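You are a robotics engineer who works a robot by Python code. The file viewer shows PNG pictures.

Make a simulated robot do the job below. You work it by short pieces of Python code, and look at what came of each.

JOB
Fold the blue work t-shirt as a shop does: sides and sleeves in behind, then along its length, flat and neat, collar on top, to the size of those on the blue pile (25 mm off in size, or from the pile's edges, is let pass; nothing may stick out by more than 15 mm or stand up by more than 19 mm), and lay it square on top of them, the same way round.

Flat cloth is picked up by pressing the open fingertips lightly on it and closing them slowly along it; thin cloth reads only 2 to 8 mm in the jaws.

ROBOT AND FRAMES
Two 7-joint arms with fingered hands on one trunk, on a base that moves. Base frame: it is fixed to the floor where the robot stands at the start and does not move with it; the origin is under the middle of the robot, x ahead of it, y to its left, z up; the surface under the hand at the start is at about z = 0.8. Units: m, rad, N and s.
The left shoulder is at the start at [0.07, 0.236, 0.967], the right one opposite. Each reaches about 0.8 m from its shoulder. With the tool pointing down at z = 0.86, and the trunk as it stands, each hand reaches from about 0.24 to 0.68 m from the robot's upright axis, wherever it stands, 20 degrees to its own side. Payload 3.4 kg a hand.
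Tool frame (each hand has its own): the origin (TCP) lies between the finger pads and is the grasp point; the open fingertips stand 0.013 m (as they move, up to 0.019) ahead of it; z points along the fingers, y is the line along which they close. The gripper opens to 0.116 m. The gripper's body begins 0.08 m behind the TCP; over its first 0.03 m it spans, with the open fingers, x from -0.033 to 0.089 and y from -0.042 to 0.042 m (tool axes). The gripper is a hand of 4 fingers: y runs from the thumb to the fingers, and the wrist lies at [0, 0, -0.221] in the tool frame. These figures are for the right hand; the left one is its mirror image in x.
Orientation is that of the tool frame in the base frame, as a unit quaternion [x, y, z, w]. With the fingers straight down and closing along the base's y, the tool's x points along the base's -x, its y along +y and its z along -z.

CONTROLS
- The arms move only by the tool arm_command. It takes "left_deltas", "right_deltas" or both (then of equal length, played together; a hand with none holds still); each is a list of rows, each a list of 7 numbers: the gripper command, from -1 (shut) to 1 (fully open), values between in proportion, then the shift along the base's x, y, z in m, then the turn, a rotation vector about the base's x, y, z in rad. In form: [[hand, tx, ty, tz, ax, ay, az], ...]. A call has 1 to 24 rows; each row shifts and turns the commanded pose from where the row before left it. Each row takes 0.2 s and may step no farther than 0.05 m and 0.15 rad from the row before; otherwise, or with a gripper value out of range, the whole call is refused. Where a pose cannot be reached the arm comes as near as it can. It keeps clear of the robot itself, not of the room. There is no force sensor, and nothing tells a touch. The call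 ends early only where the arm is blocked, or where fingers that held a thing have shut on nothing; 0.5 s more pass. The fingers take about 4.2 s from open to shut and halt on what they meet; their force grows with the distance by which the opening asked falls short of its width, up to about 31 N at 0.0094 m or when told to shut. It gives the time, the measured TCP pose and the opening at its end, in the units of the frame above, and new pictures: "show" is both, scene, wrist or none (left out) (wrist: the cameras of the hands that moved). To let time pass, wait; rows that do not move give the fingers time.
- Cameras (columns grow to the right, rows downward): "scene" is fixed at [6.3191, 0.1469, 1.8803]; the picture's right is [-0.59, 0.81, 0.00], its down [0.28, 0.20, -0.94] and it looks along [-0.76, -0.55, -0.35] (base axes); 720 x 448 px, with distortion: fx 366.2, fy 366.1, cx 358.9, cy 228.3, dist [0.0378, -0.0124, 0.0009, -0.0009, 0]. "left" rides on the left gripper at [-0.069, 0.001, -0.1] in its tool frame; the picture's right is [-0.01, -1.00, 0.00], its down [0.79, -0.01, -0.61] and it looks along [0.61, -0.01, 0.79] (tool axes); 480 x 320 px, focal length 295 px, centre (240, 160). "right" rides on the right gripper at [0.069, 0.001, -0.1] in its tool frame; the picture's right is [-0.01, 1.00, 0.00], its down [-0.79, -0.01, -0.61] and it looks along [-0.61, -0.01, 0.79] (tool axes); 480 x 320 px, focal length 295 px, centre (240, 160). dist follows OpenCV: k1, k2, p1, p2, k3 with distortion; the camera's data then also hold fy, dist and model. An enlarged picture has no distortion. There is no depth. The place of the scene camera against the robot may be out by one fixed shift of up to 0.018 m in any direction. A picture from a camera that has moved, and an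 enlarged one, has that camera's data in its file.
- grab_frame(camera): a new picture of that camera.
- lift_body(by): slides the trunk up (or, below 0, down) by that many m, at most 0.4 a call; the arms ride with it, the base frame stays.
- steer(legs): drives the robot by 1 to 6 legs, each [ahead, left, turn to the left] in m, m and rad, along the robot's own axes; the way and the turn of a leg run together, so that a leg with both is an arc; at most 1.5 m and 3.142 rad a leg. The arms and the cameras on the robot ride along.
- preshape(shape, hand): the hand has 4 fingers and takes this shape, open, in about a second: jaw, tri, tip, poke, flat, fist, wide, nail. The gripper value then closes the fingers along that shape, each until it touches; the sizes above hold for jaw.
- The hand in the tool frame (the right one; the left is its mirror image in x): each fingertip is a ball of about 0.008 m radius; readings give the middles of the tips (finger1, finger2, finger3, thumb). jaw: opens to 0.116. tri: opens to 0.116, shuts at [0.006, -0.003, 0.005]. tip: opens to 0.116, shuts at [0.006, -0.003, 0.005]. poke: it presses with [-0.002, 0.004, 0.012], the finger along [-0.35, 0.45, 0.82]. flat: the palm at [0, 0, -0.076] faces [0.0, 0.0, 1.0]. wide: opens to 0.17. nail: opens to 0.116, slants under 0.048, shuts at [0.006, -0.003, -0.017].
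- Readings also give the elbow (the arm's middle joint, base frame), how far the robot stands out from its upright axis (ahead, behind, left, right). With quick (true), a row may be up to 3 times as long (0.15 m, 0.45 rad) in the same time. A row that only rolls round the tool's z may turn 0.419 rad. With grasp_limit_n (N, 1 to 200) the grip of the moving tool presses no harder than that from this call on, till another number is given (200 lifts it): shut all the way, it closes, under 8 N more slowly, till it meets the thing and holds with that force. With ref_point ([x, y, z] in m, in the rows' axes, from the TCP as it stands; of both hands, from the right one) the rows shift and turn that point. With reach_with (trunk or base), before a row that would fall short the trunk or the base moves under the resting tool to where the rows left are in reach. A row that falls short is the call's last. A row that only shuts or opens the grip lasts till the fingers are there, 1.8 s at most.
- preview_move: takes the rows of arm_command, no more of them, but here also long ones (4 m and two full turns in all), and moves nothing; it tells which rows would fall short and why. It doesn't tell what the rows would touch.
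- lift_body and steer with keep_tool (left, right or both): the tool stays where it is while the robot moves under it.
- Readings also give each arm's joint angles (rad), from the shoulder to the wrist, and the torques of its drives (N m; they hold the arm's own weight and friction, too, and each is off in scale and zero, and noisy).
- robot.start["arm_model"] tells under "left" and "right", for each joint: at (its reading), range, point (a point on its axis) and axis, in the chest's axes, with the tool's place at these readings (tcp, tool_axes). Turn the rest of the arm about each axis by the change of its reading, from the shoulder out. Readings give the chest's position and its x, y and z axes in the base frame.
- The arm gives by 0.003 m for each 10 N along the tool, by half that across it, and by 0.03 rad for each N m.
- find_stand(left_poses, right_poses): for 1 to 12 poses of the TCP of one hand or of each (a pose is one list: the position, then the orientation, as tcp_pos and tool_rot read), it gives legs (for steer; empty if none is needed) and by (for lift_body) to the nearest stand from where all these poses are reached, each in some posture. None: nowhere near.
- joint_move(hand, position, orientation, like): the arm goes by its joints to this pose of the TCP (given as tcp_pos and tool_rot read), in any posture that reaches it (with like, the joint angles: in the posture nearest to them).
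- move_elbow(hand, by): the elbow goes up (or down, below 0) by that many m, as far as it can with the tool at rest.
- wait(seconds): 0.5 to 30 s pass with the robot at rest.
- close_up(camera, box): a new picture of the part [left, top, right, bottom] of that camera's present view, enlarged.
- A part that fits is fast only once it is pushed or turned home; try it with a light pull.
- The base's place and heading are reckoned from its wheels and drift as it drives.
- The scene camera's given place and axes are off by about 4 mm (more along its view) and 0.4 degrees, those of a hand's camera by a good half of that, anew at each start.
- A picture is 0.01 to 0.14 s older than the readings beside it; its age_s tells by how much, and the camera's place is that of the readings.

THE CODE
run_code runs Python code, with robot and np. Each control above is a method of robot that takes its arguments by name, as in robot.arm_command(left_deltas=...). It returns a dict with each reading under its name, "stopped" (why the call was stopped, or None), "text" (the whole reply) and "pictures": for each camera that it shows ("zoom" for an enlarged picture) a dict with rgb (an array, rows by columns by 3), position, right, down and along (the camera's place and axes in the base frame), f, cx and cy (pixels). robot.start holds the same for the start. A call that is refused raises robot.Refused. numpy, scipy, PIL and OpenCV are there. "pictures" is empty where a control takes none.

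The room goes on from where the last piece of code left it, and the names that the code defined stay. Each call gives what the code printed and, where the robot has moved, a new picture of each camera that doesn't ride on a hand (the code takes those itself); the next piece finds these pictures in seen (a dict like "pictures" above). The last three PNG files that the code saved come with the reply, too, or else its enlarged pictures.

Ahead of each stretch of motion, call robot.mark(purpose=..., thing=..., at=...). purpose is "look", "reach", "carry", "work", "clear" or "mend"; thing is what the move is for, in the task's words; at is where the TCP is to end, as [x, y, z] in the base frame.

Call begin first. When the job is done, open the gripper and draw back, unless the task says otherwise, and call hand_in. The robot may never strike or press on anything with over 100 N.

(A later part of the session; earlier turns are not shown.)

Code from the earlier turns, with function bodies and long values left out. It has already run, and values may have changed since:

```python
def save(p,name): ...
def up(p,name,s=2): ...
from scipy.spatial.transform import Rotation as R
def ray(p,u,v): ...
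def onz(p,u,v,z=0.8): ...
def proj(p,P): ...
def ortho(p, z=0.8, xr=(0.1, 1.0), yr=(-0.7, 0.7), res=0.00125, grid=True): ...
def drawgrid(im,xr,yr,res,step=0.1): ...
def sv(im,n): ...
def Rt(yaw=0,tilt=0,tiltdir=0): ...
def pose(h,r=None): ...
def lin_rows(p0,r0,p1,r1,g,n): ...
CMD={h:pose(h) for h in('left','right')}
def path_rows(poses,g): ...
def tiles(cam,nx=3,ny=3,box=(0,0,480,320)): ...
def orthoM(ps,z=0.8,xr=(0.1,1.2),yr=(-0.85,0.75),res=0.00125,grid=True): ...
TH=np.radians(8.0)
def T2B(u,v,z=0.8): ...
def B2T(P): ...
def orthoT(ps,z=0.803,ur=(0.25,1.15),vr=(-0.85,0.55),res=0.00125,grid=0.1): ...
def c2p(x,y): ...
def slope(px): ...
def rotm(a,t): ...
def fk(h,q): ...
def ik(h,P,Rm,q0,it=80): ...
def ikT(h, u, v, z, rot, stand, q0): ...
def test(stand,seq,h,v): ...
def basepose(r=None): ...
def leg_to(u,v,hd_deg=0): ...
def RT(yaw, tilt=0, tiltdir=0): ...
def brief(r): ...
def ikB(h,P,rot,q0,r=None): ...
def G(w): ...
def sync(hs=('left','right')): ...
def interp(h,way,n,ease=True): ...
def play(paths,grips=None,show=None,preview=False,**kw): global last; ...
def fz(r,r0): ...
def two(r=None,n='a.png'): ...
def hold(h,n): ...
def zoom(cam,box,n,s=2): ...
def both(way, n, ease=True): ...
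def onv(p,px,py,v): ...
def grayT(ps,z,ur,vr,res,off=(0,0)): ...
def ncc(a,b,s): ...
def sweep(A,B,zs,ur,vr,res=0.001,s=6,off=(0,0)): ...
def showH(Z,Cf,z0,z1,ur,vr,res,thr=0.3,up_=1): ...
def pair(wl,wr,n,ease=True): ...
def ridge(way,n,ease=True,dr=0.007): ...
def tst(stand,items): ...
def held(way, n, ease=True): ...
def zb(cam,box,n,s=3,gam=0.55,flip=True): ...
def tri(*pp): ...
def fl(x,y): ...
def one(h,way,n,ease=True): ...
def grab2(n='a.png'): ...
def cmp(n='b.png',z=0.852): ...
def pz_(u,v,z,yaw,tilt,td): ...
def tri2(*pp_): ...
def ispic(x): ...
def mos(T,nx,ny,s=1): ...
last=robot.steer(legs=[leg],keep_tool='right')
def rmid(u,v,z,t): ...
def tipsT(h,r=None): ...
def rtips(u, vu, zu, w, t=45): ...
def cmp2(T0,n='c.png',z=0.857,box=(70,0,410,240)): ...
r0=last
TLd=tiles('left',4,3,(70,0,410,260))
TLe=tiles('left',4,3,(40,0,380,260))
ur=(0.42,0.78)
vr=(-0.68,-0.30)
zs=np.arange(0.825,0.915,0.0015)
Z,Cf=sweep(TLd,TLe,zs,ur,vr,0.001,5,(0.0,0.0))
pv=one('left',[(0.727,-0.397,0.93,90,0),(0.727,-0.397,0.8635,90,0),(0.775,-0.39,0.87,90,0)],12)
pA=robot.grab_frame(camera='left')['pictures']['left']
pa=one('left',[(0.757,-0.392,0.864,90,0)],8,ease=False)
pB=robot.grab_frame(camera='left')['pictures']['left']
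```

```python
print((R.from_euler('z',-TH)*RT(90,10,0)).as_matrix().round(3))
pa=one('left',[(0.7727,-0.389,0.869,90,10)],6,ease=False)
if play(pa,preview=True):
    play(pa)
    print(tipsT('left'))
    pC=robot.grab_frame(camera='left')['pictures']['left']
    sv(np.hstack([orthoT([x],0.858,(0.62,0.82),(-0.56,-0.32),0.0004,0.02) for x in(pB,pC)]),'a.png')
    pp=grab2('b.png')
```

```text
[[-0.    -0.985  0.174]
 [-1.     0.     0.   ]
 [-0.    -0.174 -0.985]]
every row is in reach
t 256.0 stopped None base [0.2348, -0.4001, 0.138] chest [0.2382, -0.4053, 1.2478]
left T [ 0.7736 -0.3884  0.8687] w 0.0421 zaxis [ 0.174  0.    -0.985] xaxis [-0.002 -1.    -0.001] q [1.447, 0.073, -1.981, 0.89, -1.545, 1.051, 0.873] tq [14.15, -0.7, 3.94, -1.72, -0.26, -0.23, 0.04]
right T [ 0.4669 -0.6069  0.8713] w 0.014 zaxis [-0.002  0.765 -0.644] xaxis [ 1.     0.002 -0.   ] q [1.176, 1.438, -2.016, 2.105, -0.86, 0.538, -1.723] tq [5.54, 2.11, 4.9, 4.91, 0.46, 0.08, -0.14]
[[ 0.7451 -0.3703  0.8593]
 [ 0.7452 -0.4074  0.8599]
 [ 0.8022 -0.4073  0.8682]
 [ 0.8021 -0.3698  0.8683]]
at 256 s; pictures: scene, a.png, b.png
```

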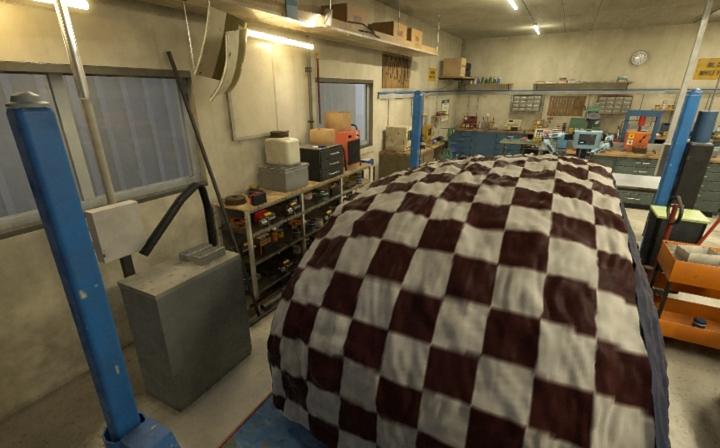

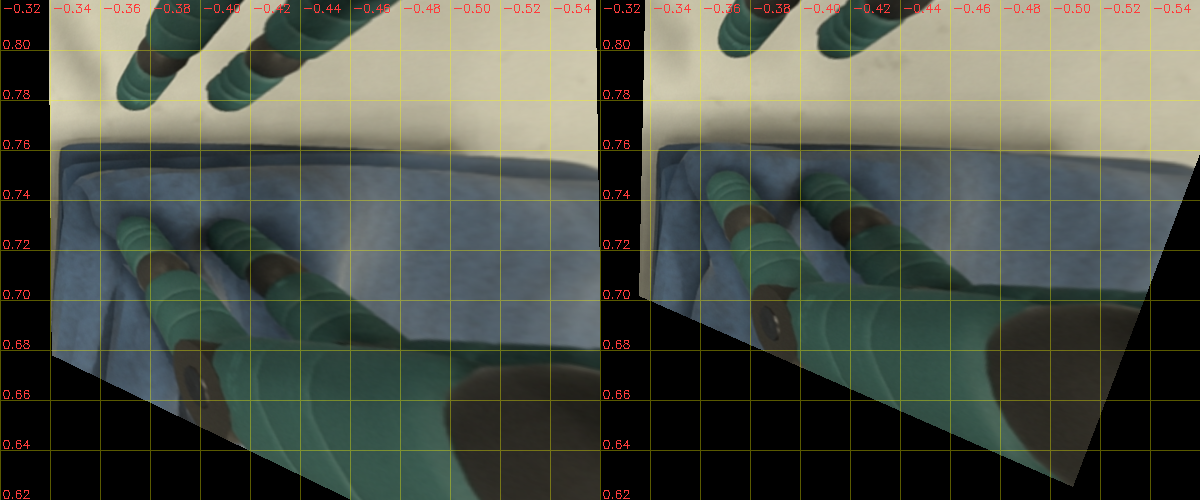

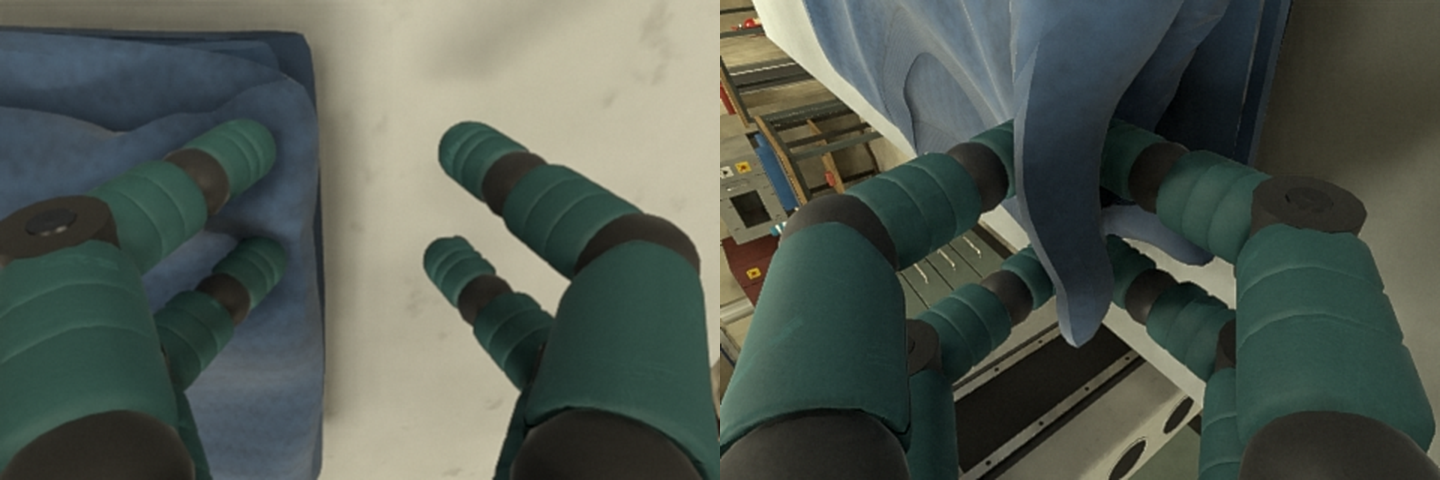

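```python
robot.mark(purpose='mend',thing='blue work t-shirt',at=T2B(0.62,-0.32,1.08).tolist())
pa=one('left',[(0.772,-0.389,0.90,90,10),(0.625,-0.32,1.085,90,0)],9)
play(pa,{'left':[G(0.042)]*2+[1]*7})
TLf=tiles('left',4,3,(60,0,420,260))
sv(np.hstack([orthoT(t,0.857,(0.36,0.80),(-0.71,-0.29),0.0006,0.05) for t in(TLd,TLf)]),'a.png')
pp=grab2('b.png')
```

```text
t 258.7 stopped None base [0.2348, -0.4001, 0.138] chest [0.2381, -0.4047, 1.2485]
left T [ 0.6258 -0.319   1.0843] w 0.1159 zaxis [ 0. -0. -1.] xaxis [ 0.002 -1.     0.   ] q [1.972, 0.635, -1.857, 1.824, -1.272, 1.452, 1.127] tq [10.44, -0.85, 6.77, -2.59, 0.12, 0.06, -0.05]
right T [ 0.4671 -0.6066  0.8712] w 0.014 zaxis [-0.003  0.766 -0.643] xaxis [ 1.     0.003 -0.002] q [1.175, 1.435, -2.016, 2.101, -0.857, 0.538, -1.726] tq [6.07, 2.17, 4.87, 5.12, 0.41, 0.05, -0.12]
at 260 s; pictures: scene, a.png, b.png
```

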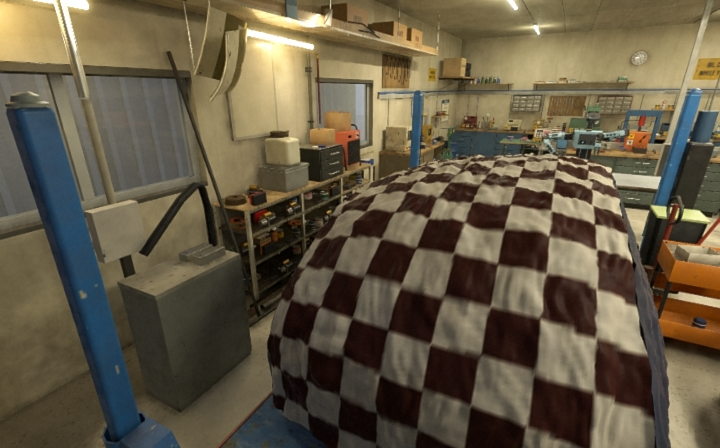

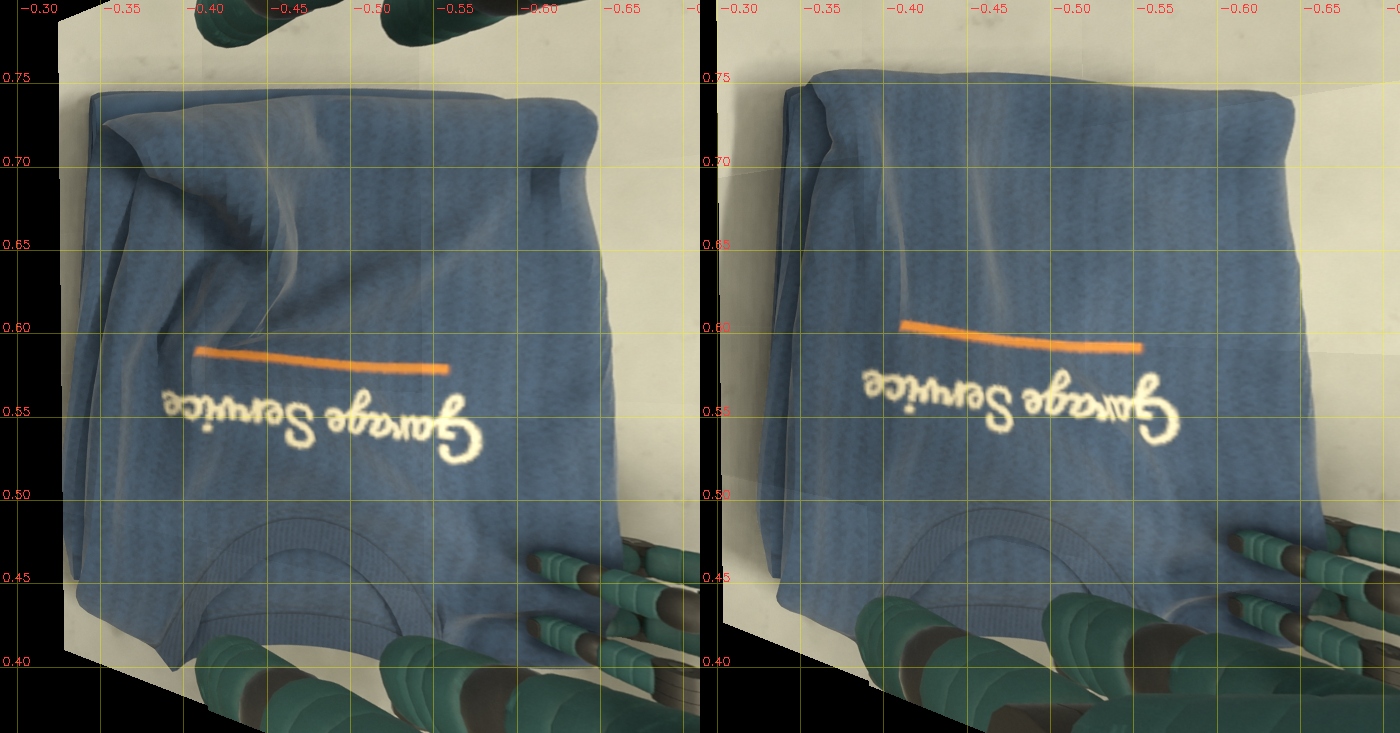

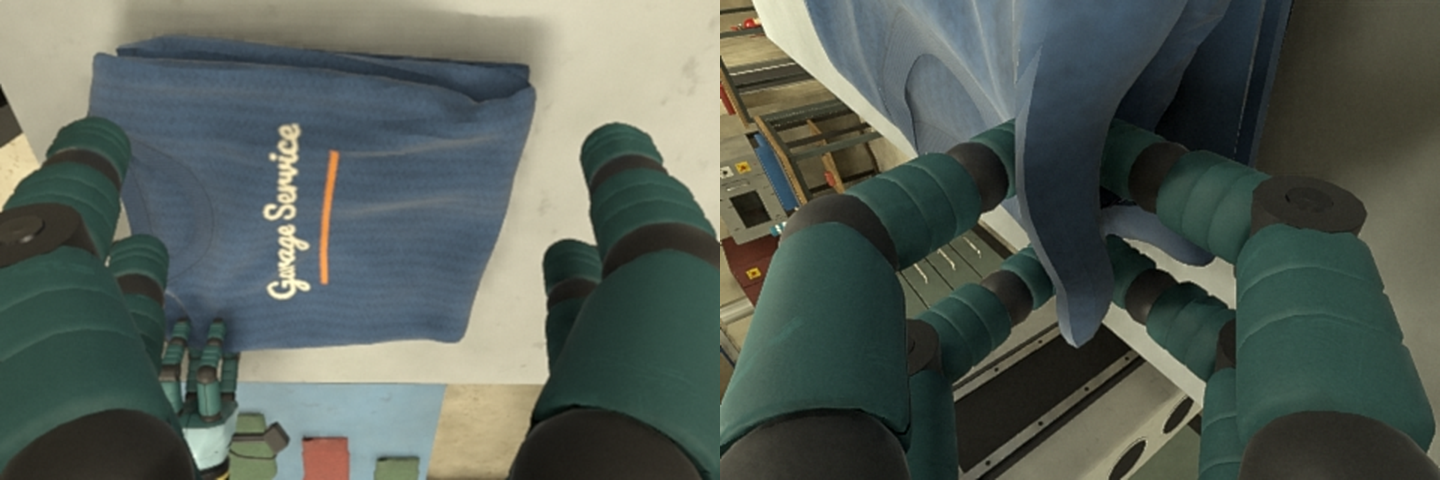

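```python
robot.mark(purpose='mend',thing='blue work t-shirt',at=T2B(0.43,-0.39,0.87).tolist())
pa=one('left',[(0.535,-0.335,1.075,90,0)],5)
play(pa,{'left':1})
TLg=tiles('left',4,3,(90,0,450,260))
ur=(0.39,0.78); vr=(-0.68,-0.30)
zs=np.arange(0.825,0.90,0.001)
Z,Cf=sweep(TLf,TLg,zs,ur,vr,0.001,5,(0.0,0.0))
sv(showH(Z,Cf,0.835,0.89,ur,vr,0.001,0.3,2),'a.png')
sv(orthoT(TLg,0.85,(0.36,0.60),(-0.70,-0.30),0.0004,0.02),'b.png')
pR5=zoom('right',[180,0,420,200],'c.png',2)
```

```text
t 261.2 stopped None base [0.2348, -0.4001, 0.138] chest [0.2376, -0.4047, 1.2468]
left T [ 0.5359 -0.3342  1.0751] w 0.1159 zaxis [ 0.003 -0.    -1.   ] xaxis [ 0.003 -1.     0.   ] q [2.039, 0.698, -1.861, 2.171, -1.267, 1.393, 1.398] tq [8.85, -0.26, 5.78, -1.97, 0.17, 0.09, 0.02]
right T [ 0.4669 -0.6066  0.8713] w 0.014 zaxis [-0.002  0.765 -0.644] xaxis [ 1.     0.002 -0.   ] q [1.178, 1.438, -2.014, 2.107, -0.86, 0.541, -1.719] tq [5.68, 1.73, 4.93, 4.83, 0.49, 0.06, -0.13]
at 265 s; pictures: scene, a.png, b.png, c.png
```

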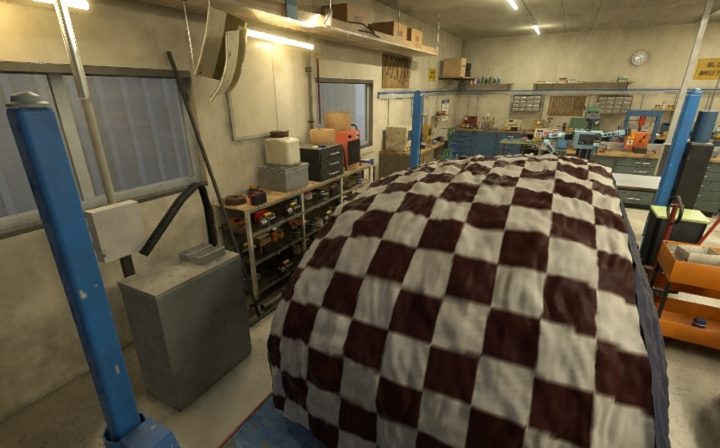

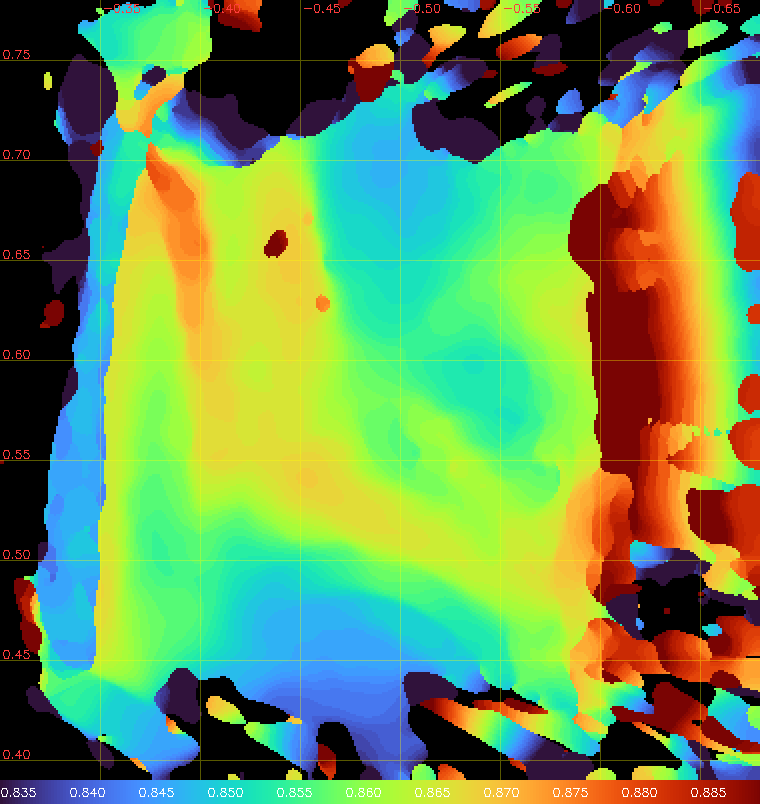

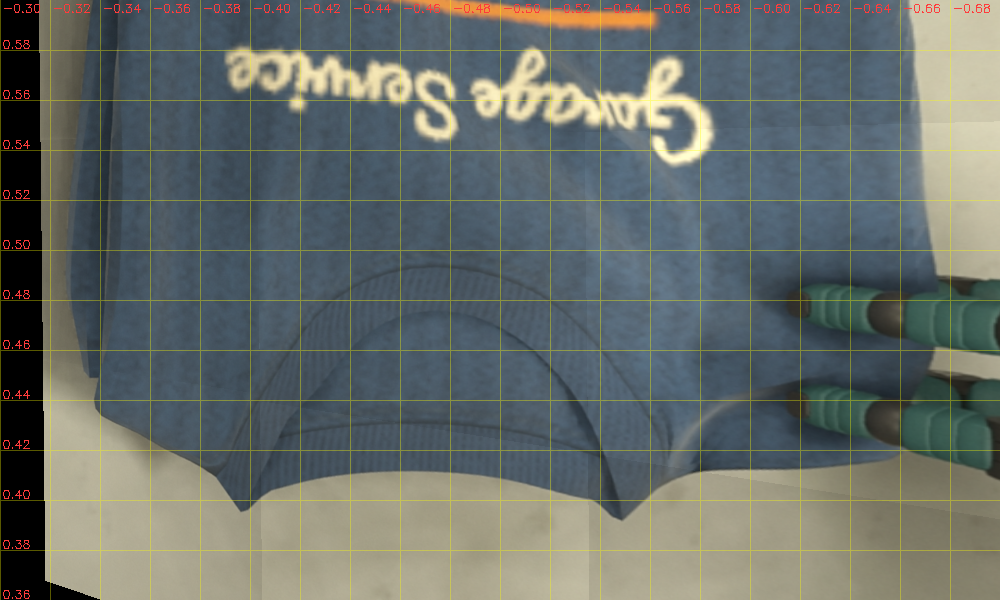

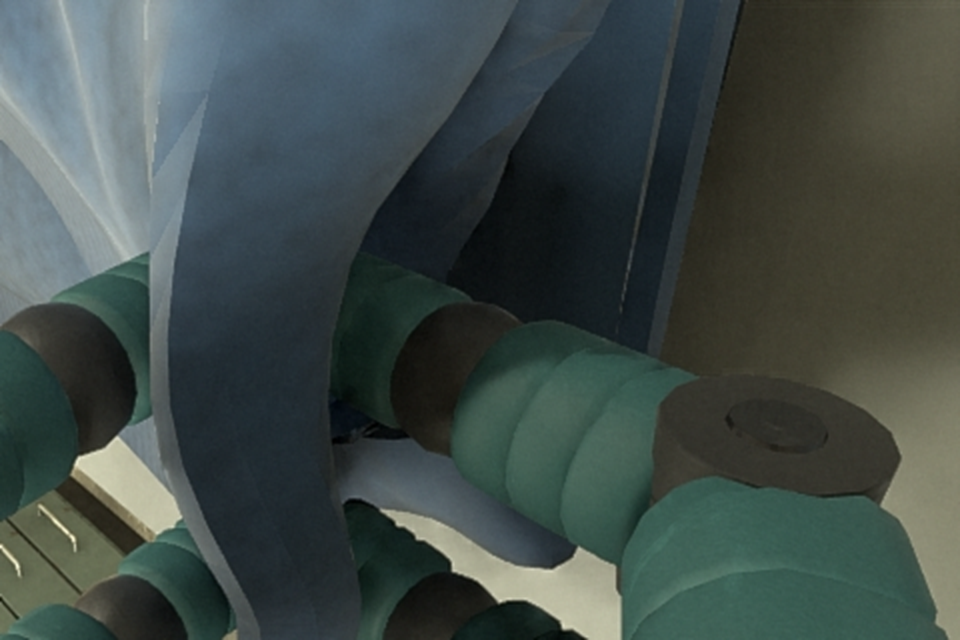

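```python
pa=one('left',[(0.43,-0.425,0.90,90,0),(0.43,-0.425,0.866,90,0)],17)
if play(pa,{'left':G(0.012)},preview=True):
    play(pa,{'left':G(0.012)})
    r0=last
    pa=one('left',[(0.43,-0.425,0.8515,90,0)],4)
    play(pa,{'left':G(0.012)})
    print(tipsT('left'),fz(last,r0)); print(last['left_fingertips'],r0['left_fingertips'])
    pp=grab2('b.png')
```

```text
every row is in reach
t 272.6 stopped None base [0.2348, -0.4001, 0.138] chest [0.2378, -0.4054, 1.2466]
left T [ 0.43   -0.4242  0.8659] w 0.0112 zaxis [-0.001  0.002 -1.   ] xaxis [ 0.002 -1.    -0.002] q [1.628, 0.15, -2.166, 2.131, -1.859, 1.049, 2.046] tq [8.37, -0.34, 4.72, 0.42, 0.04, 0.02, 0.03]
right T [ 0.467  -0.6069  0.8713] w 0.014 zaxis [-0.002  0.765 -0.644] xaxis [ 1.     0.002 -0.   ] q [1.18, 1.44, -2.016, 2.107, -0.864, 0.541, -1.717] tq [5.27, 1.9, 4.99, 4.92, 0.5, 0.09, -0.17]
t 273.6 stopped None base [0.2348, -0.4001, 0.138] chest [0.2373, -0.4053, 1.2469]
left T [ 0.4308 -0.4243  0.8555] w 0.0122 zaxis [ 0.003  0.003 -1.   ] xaxis [ 0.002 -1.    -0.003] q [1.604, 0.138, -2.185, 2.107, -1.888, 1.042, 2.051] tq [5.6, -0.67, 2.17, 0.83, 0.45, -0.31, 0.05]
right T [ 0.4667 -0.6069  0.8713] w 0.014 zaxis [-0.002  0.765 -0.644] xaxis [ 1.     0.002 -0.   ] q [1.18, 1.438, -2.016, 2.107, -0.862, 0.541, -1.719] tq [4.86, 1.53, 4.96, 4.51, 0.6, 0.1, -0.18]
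[[ 0.4175 -0.4059  0.8512]
 [ 0.4168 -0.4436  0.8504]
 [ 0.444  -0.4435  0.8503]
 [ 0.4446 -0.4049  0.8516]] {'left': 11.2, 'right': 1.2}
[[-0.0184, 0.0133, 0.0043], [0.0193, 0.0141, 0.005], [0.0192, -0.0131, 0.0052], [-0.0194, -0.0138, 0.004]] [[-0.0184, 0.0133, 0.0043], [0.0193, 0.0141, 0.005], [0.0192, -0.0131, 0.0052], [-0.019, -0.0134, 0.0052]]
at 274 s; pictures: scene, b.png
```

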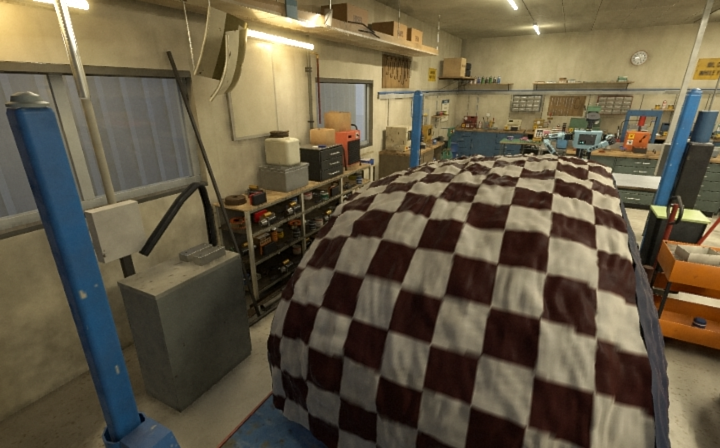

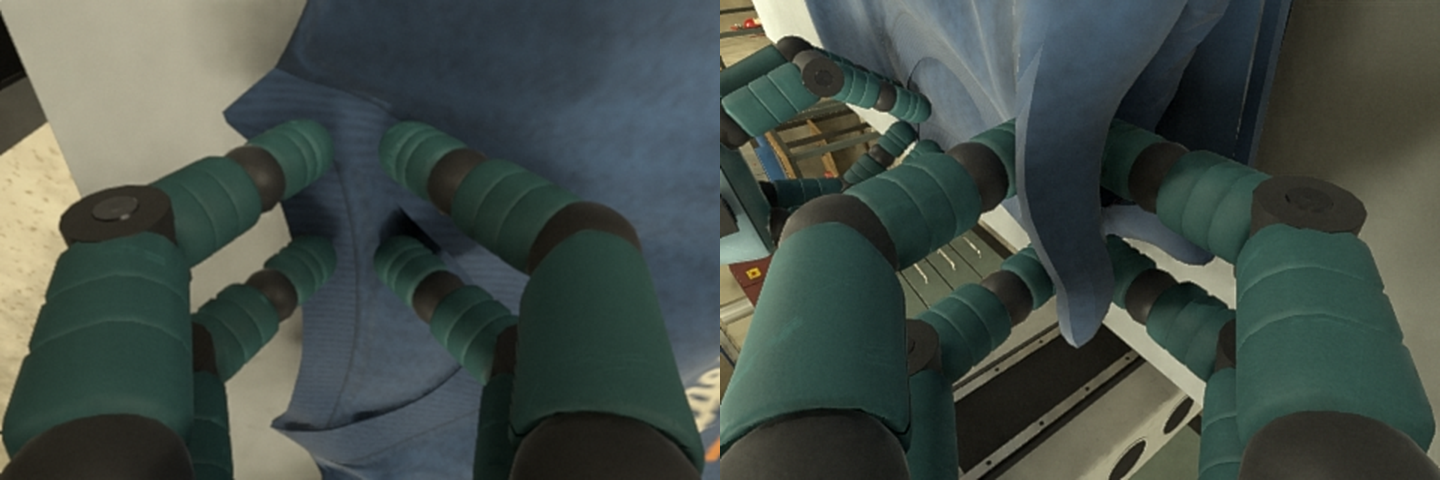

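```python
pA=robot.grab_frame(camera='left')['pictures']['left']
pa=one('left',[(0.43,-0.425,0.8545,90,0)],1)
pa['left']+=interp('left',[(T2B(0.431,-0.410,0.8545),RT(90))],5,ease=False)[1:]
pa['left']=[CMD['left'],(T2B(0.43,-0.425,0.8545),RT(90))]+[(T2B(0.43+0.0002*k,-0.425+0.003*k,0.8545),RT(90)) for k in range(1,6)]
pa['right']=[CMD['right']]*3+[rmid(0.467,-0.603+0.003*k,0.868,50) for k in range(1,5)]
play(pa)
print(tipsT('left'),fz(last,r0))
pB=robot.grab_frame(camera='left')['pictures']['left']
sv(np.hstack([orthoT([x],0.845,(0.37,0.56),(-0.60,-0.34),0.0004,0.02) for x in(pA,pB)]),'a.png')
pp=grab2('b.png')
```

```text
t 276.4 stopped None base [0.2348, -0.4001, 0.138] chest [0.2374, -0.4059, 1.2466]
left T [ 0.4315 -0.411   0.8564] w 0.0126 zaxis [ 0.003 -0.    -1.   ] xaxis [ 0. -1.  0.] q [1.618, 0.188, -2.204, 2.147, -1.908, 1.03, 2.04] tq [8.51, 1.11, 2.74, 0.12, 0.23, 0.47, 0.0]
right T [ 0.4669 -0.595   0.8713] w 0.014 zaxis [-0.002  0.767 -0.642] xaxis [ 1.     0.002 -0.   ] q [1.18, 1.41, -2.019, 2.122, -0.899, 0.508, -1.665] tq [5.28, 1.55, 4.7, 4.93, 0.55, 0.01, -0.18]
[[ 0.4182 -0.3926  0.8521]
 [ 0.4174 -0.4303  0.8514]
 [ 0.4446 -0.4301  0.8512]
 [ 0.4453 -0.3915  0.8524]] {'left': 4.7, 'right': 0.3}
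at 277 s; pictures: scene, a.png, b.png
```

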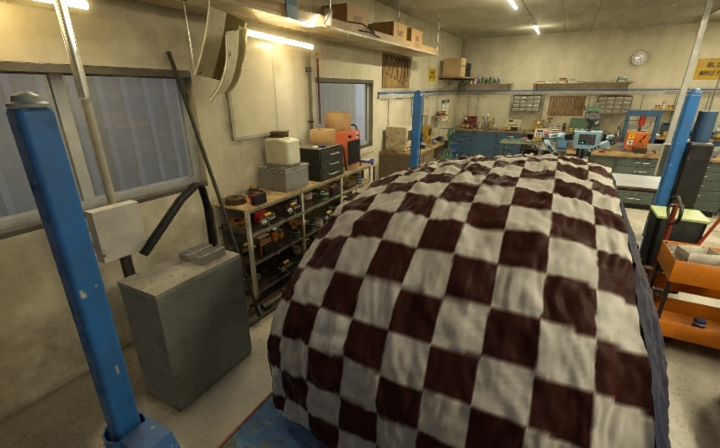

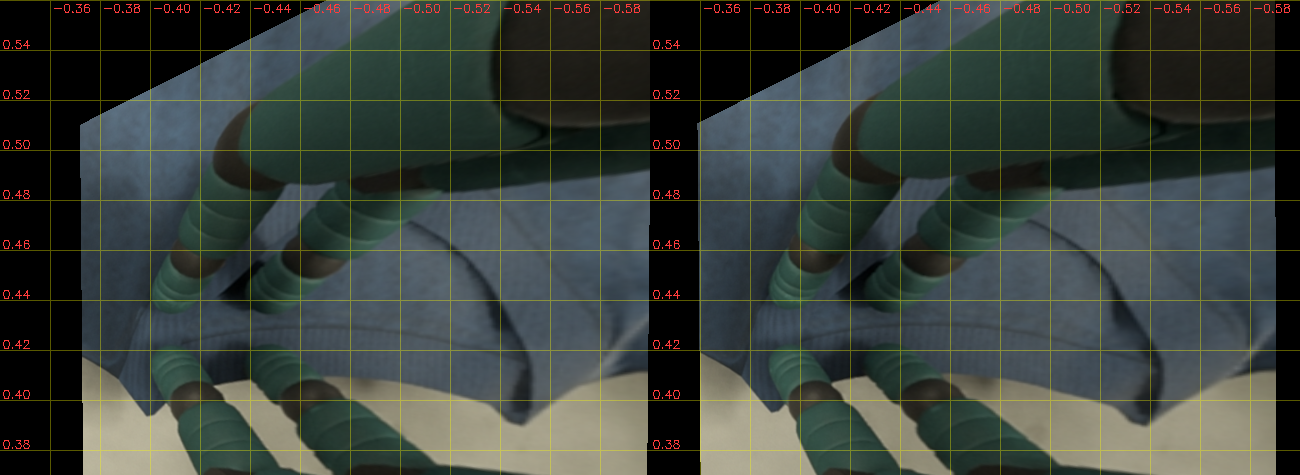

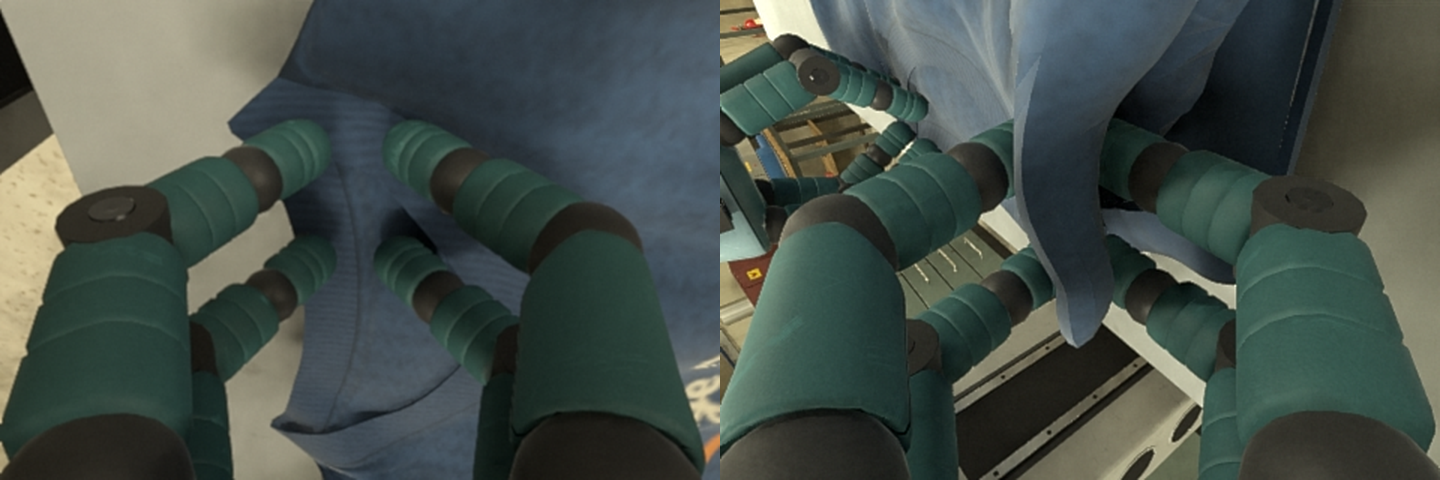

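```python
pa={'left':[CMD['left']]+[(T2B(0.431+0.0004*k,-0.410+0.003*k,0.8545),RT(90)) for k in range(1,6)],
    'right':[CMD['right']]+[rmid(0.467+0.0004*k,-0.591+0.0028*k,0.868,50) for k in range(1,6)]}
play(pa)
pp=grab2('c.png')
pa=one('left',[(0.433,-0.395,0.885,90,0),(0.535,-0.315,1.075,90,0)],10)
play(pa,{'left':[G(0.012)]*2+[1]*8})
TLh=tiles('left',4,3,(90,0,450,260))
sv(np.hstack([orthoT(t,0.857,(0.36,0.78),(-0.69,-0.29),0.0006,0.05) for t in(TLg,TLh)]),'a.png')
pR6=zoom('right',[180,0,420,200],'b.png',2)
```

```text
t 278.1 stopped None base [0.2348, -0.4001, 0.138] chest [0.2375, -0.4059, 1.2473]
left T [ 0.433  -0.3958  0.8563] w 0.0115 zaxis [ 0.003 -0.    -1.   ] xaxis [ 0. -1.  0.] q [1.641, 0.229, -2.238, 2.182, -1.927, 1.007, 2.035] tq [8.65, 0.61, 3.24, 0.32, 0.27, 0.51, 0.02]
right T [ 0.4689 -0.5813  0.8711] w 0.014 zaxis [-0.002  0.765 -0.644] xaxis [ 1.     0.002 -0.   ] q [1.258, 1.361, -2.105, 2.129, -0.908, 0.459, -1.627] tq [5.6, 0.73, 5.04, 4.8, 0.53, -0.02, -0.19]
t 280.8 stopped None base [0.2348, -0.4001, 0.138] chest [0.2377, -0.4044, 1.2475]
left T [ 0.5356 -0.3141  1.075 ] w 0.1148 zaxis [-0.002 -0.001 -1.   ] xaxis [ 0.002 -1.     0.001] q [2.121, 0.756, -1.951, 2.203, -1.241, 1.356, 1.339] tq [8.95, -1.51, 6.01, -2.51, 0.15, 0.06, -0.05]
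right T [ 0.4689 -0.5805  0.871 ] w 0.014 zaxis [-0.002  0.765 -0.644] xaxis [ 1.     0.002 -0.   ] q [1.255, 1.361, -2.103, 2.129, -0.906, 0.459, -1.63] tq [6.62, 1.27, 4.7, 5.28, 0.36, 0.08, -0.1]
at 281 s; pictures: scene, c.png, a.png, b.png
```

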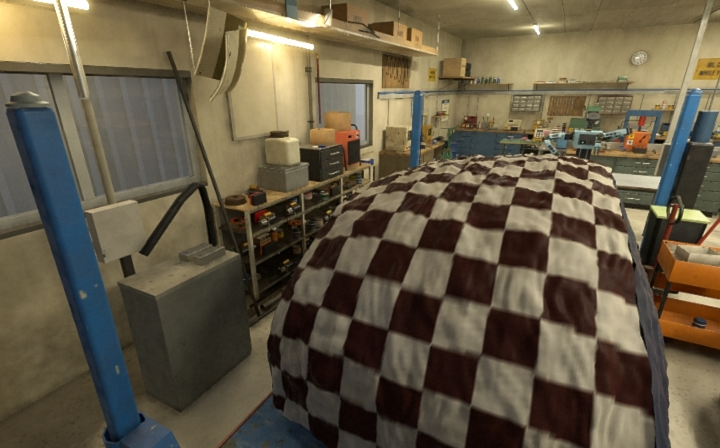

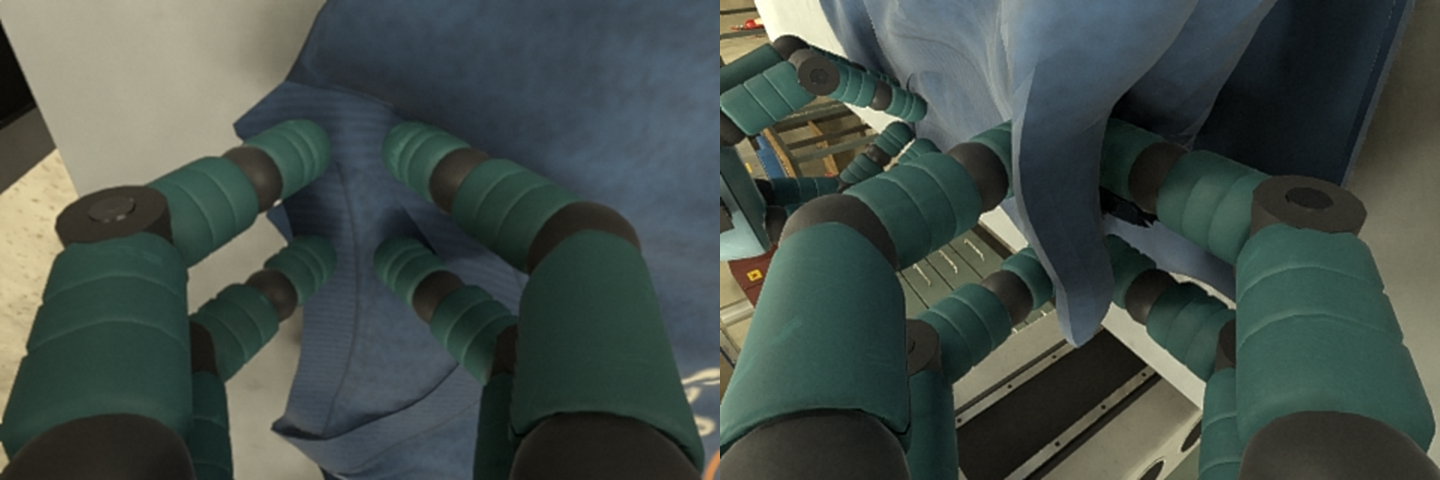

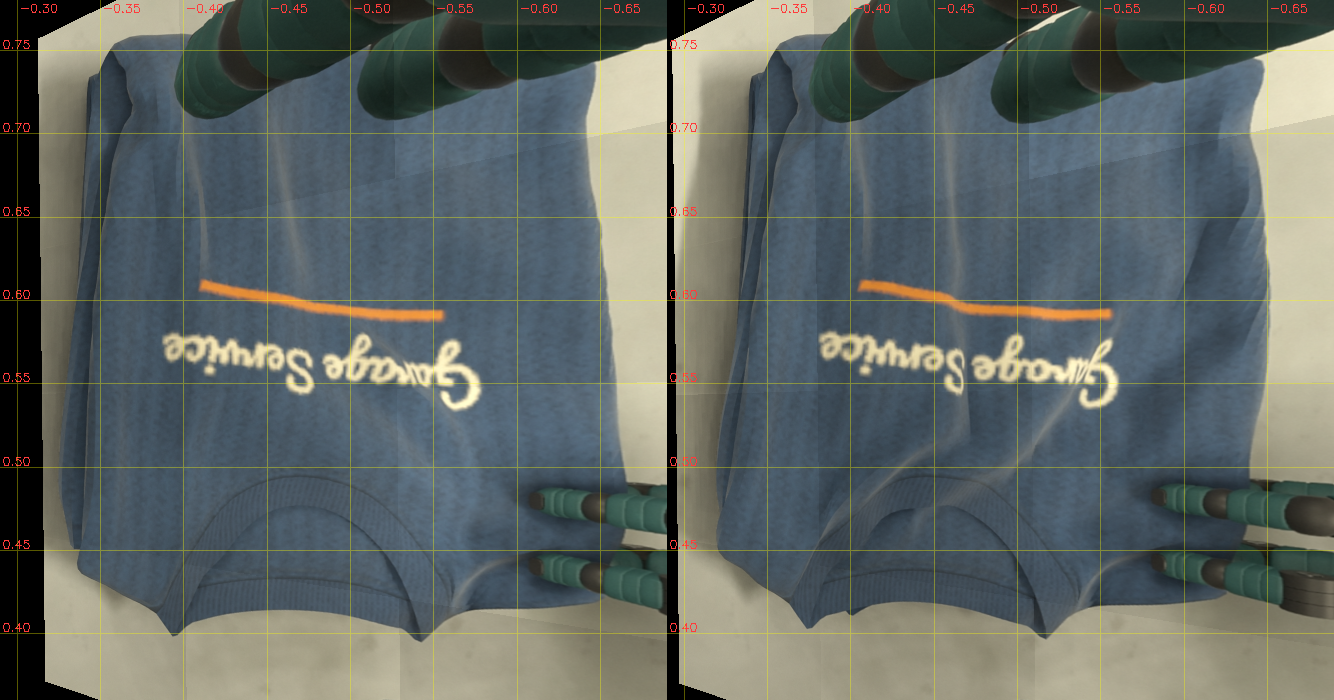

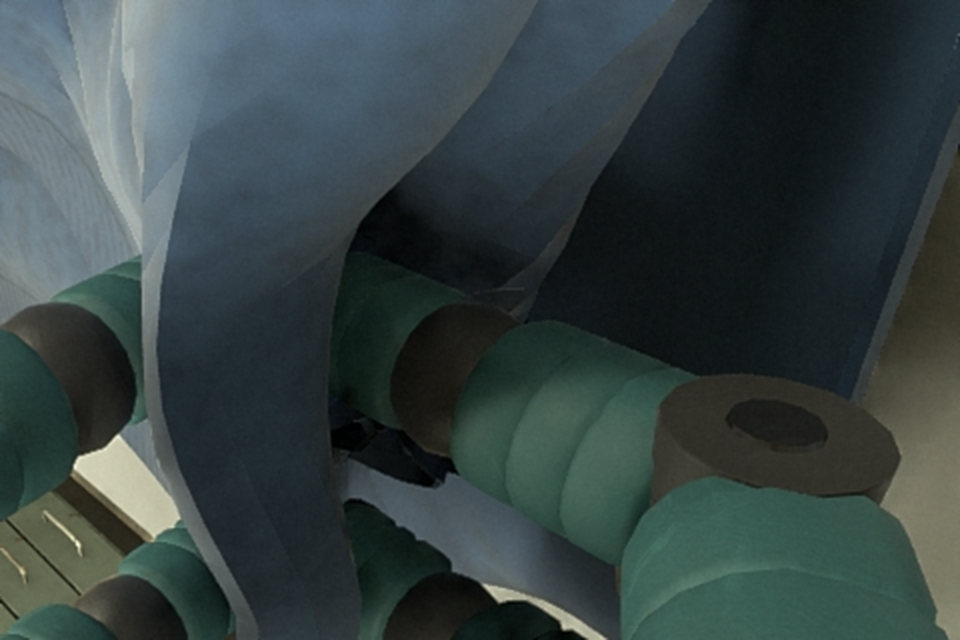

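```python
for nm,(x,y),zz in [('H edge',(530,315),0.843),('H edge',(600,180),0.843),('H edge',(710,2),0.843),('hem',(440,485),0.843),('pile',(860,400),0.815),('pile',(860,400),0.83),('pile',(958,40),0.815),('pile top',(835,395),0.83)]:
    print(nm,zz,B2T(onz(pR6,x/2,y/2,zz)).round(4))
print(B2T(pR6['position']),tipsT('right'))
ur=(0.39,0.72); vr=(-0.68,-0.30)
pRf=robot.grab_frame(camera='right')['pictures']['right']
up(pRf,'a.png',2)
```

```text
H edge 0.843 [ 0.4878 -0.595   0.843 ]
H edge 0.843 [ 0.5058 -0.6011  0.843 ]
H edge 0.843 [ 0.5238 -0.6089  0.843 ]
hem 0.843 [ 0.4559 -0.584   0.843 ]
pile 0.815 [ 0.4786 -0.6258  0.815 ]
pile 0.83 [ 0.4863 -0.6299  0.83  ]
pile 0.815 [ 0.5188 -0.6214  0.815 ]
pile top 0.83 [ 0.4857 -0.6273  0.83  ]
[ 0.53937744 -0.65797015  0.9347    ] [[ 0.4872 -0.5834  0.8653]
 [ 0.4496 -0.5842  0.8637]
 [ 0.4499 -0.5742  0.8753]
 [ 0.4877 -0.5719  0.8783]]
at 281 s; pictures: a.png
```

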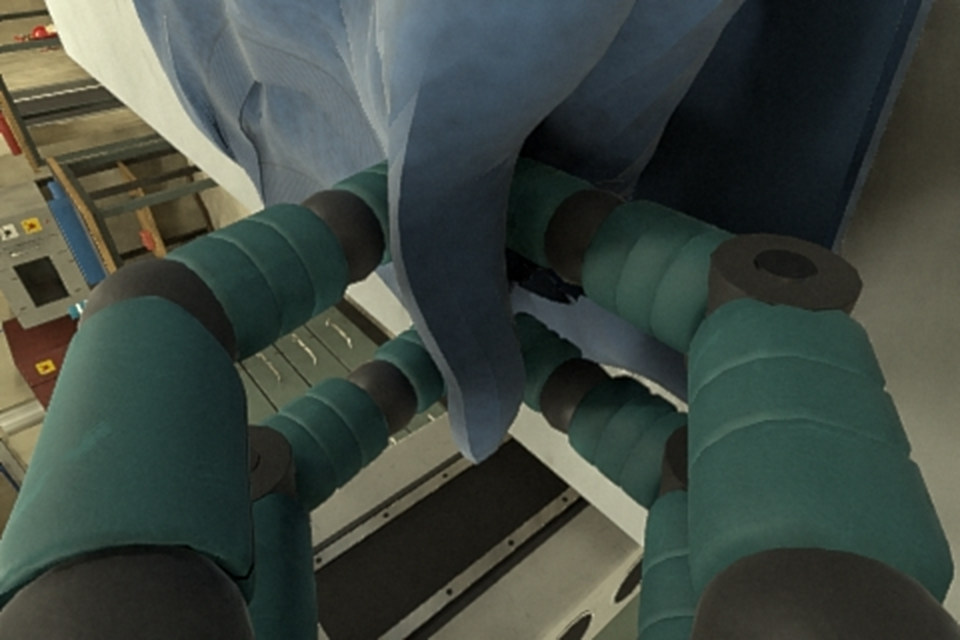

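```python
robot.mark(purpose='mend',thing='blue work t-shirt',at=T2B(0.47,-0.60,0.86).tolist())
pa={'right':interp('right',[rmid(0.469,-0.572,0.864,14)],9)}
pv={'right':interp('right',[rmid(0.469,-0.572,0.864,14),rmid(0.469,-0.572,0.853,14),rmid(0.469,-0.62,0.853,14),rmid(0.469,-0.63,0.90,14)],18)}
if play(pv,preview=True):
    play(pa); r0=last
    play({'right':interp('right',[rmid(0.469,-0.572,0.8545,14)],3)})
    print(tipsT('right'),fz(last,r0))
    pp=grab2('a.png')
```

```text
every row is in reach
t 283.8 stopped None base [0.2348, -0.4001, 0.138] chest [0.238, -0.404, 1.248]
left T [ 0.5357 -0.3138  1.0747] w 0.1148 zaxis [-0.003  0.    -1.   ] xaxis [ 0.002 -1.    -0.   ] q [2.121, 0.754, -1.951, 2.204, -1.243, 1.354, 1.342] tq [8.78, -1.0, 5.62, -2.4, 0.02, -0.03, -0.05]
right T [ 0.4686 -0.5731  0.8685] w 0.0137 zaxis [ 0.001  0.241 -0.971] xaxis [ 1.    -0.003  0.001] q [1.445, 1.049, -2.105, 2.347, -2.056, 0.937, -0.169] tq [7.24, 0.2, 4.47, 5.01, 0.02, -0.16, -0.08]
t 284.8 stopped None base [0.2348, -0.4001, 0.138] chest [0.2375, -0.4038, 1.2481]
left T [ 0.5355 -0.3136  1.0747] w 0.1148 zaxis [ 0. -0. -1.] xaxis [ 0.002 -1.     0.   ] q [2.121, 0.754, -1.953, 2.204, -1.243, 1.354, 1.342] tq [8.51, -1.11, 5.31, -2.79, 0.08, 0.01, -0.04]
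right T [ 0.4687 -0.5735  0.861 ] w 0.0137 zaxis [ 0.003  0.241 -0.971] xaxis [ 1.    -0.001  0.003] q [1.424, 1.042, -2.11, 2.33, -2.08, 0.922, -0.164] tq [5.6, -0.49, 3.1, 3.55, 0.17, 0.37, -0.03]
[[ 0.4873 -0.5796  0.8574]
 [ 0.4497 -0.5818  0.8567]
 [ 0.4498 -0.5658  0.8607]
 [ 0.4875 -0.5623  0.862 ]] {'left': 0.8, 'right': 6.9}
at 285 s; pictures: scene, a.png
```

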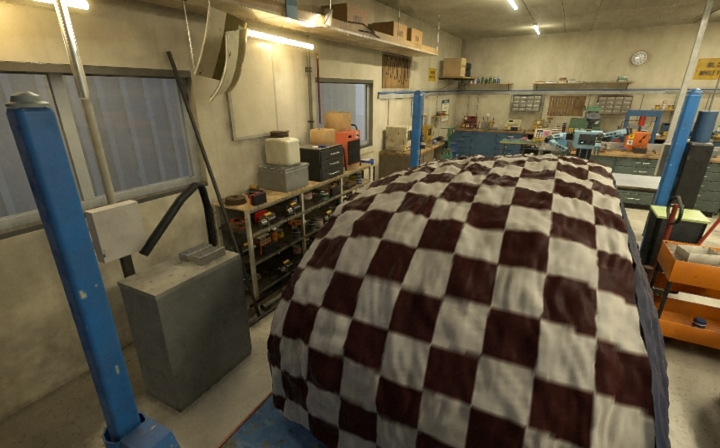

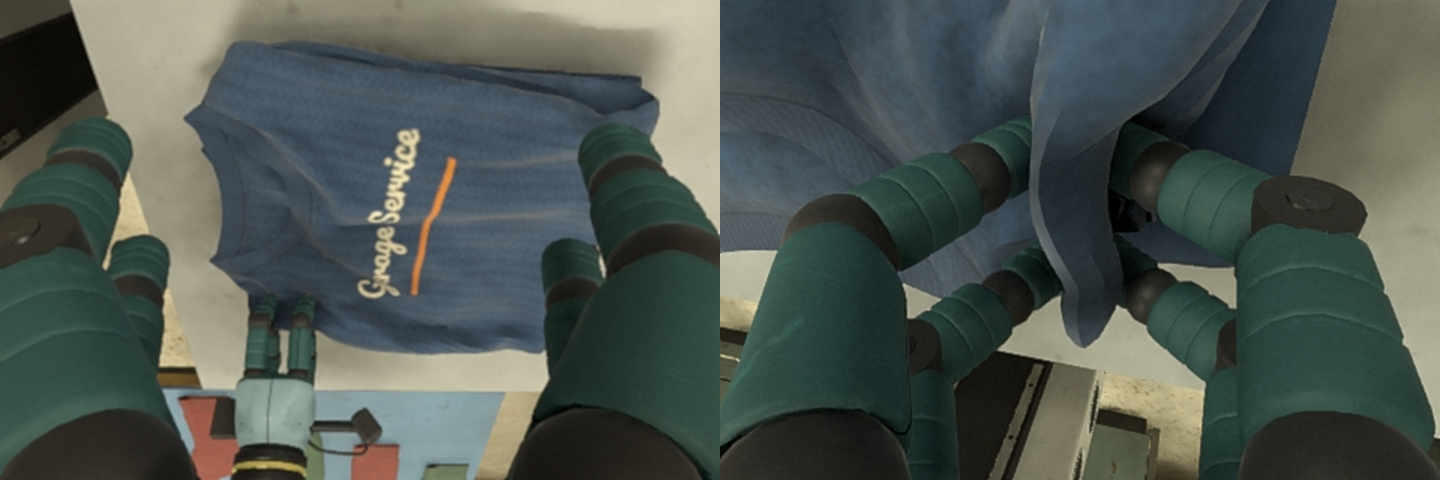

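```python
T5=tiles('left',2,2,(90,0,450,260))
play({'right':interp('right',[rmid(0.470,-0.597,0.8545,14)],8,ease=False)})
print(tipsT('right'),fz(last,r0))
T6=tiles('left',2,2,(90,0,450,260))
sv(np.hstack([orthoT(t,0.857,(0.36,0.78),(-0.69,-0.29),0.0006,0.05) for t in(T5,T6)]),'a.png')
pp=grab2('b.png')
```

```text
t 286.8 stopped None base [0.2348, -0.4001, 0.138] chest [0.2373, -0.4034, 1.2481]
left T [ 0.5355 -0.3133  1.0748] w 0.1148 zaxis [ 0. -0. -1.] xaxis [ 0.002 -1.     0.   ] q [2.121, 0.754, -1.951, 2.204, -1.243, 1.354, 1.34] tq [8.65, -1.12, 5.79, -2.32, 0.13, 0.01, -0.05]
right T [ 0.4699 -0.5969  0.8601] w 0.0137 zaxis [ 0.001  0.243 -0.97 ] xaxis [ 1.    -0.003  0.001] q [1.438, 1.138, -2.129, 2.332, -2.047, 0.904, -0.276] tq [6.8, 1.34, 3.1, 2.91, -0.18, 1.02, -0.09]
[[ 0.4897 -0.6039  0.8571]
 [ 0.4509 -0.6052  0.8558]
 [ 0.4509 -0.5892  0.8598]
 [ 0.4887 -0.5857  0.8611]] {'left': 0.0, 'right': 5.9}
at 287 s; pictures: scene, a.png, b.png
```

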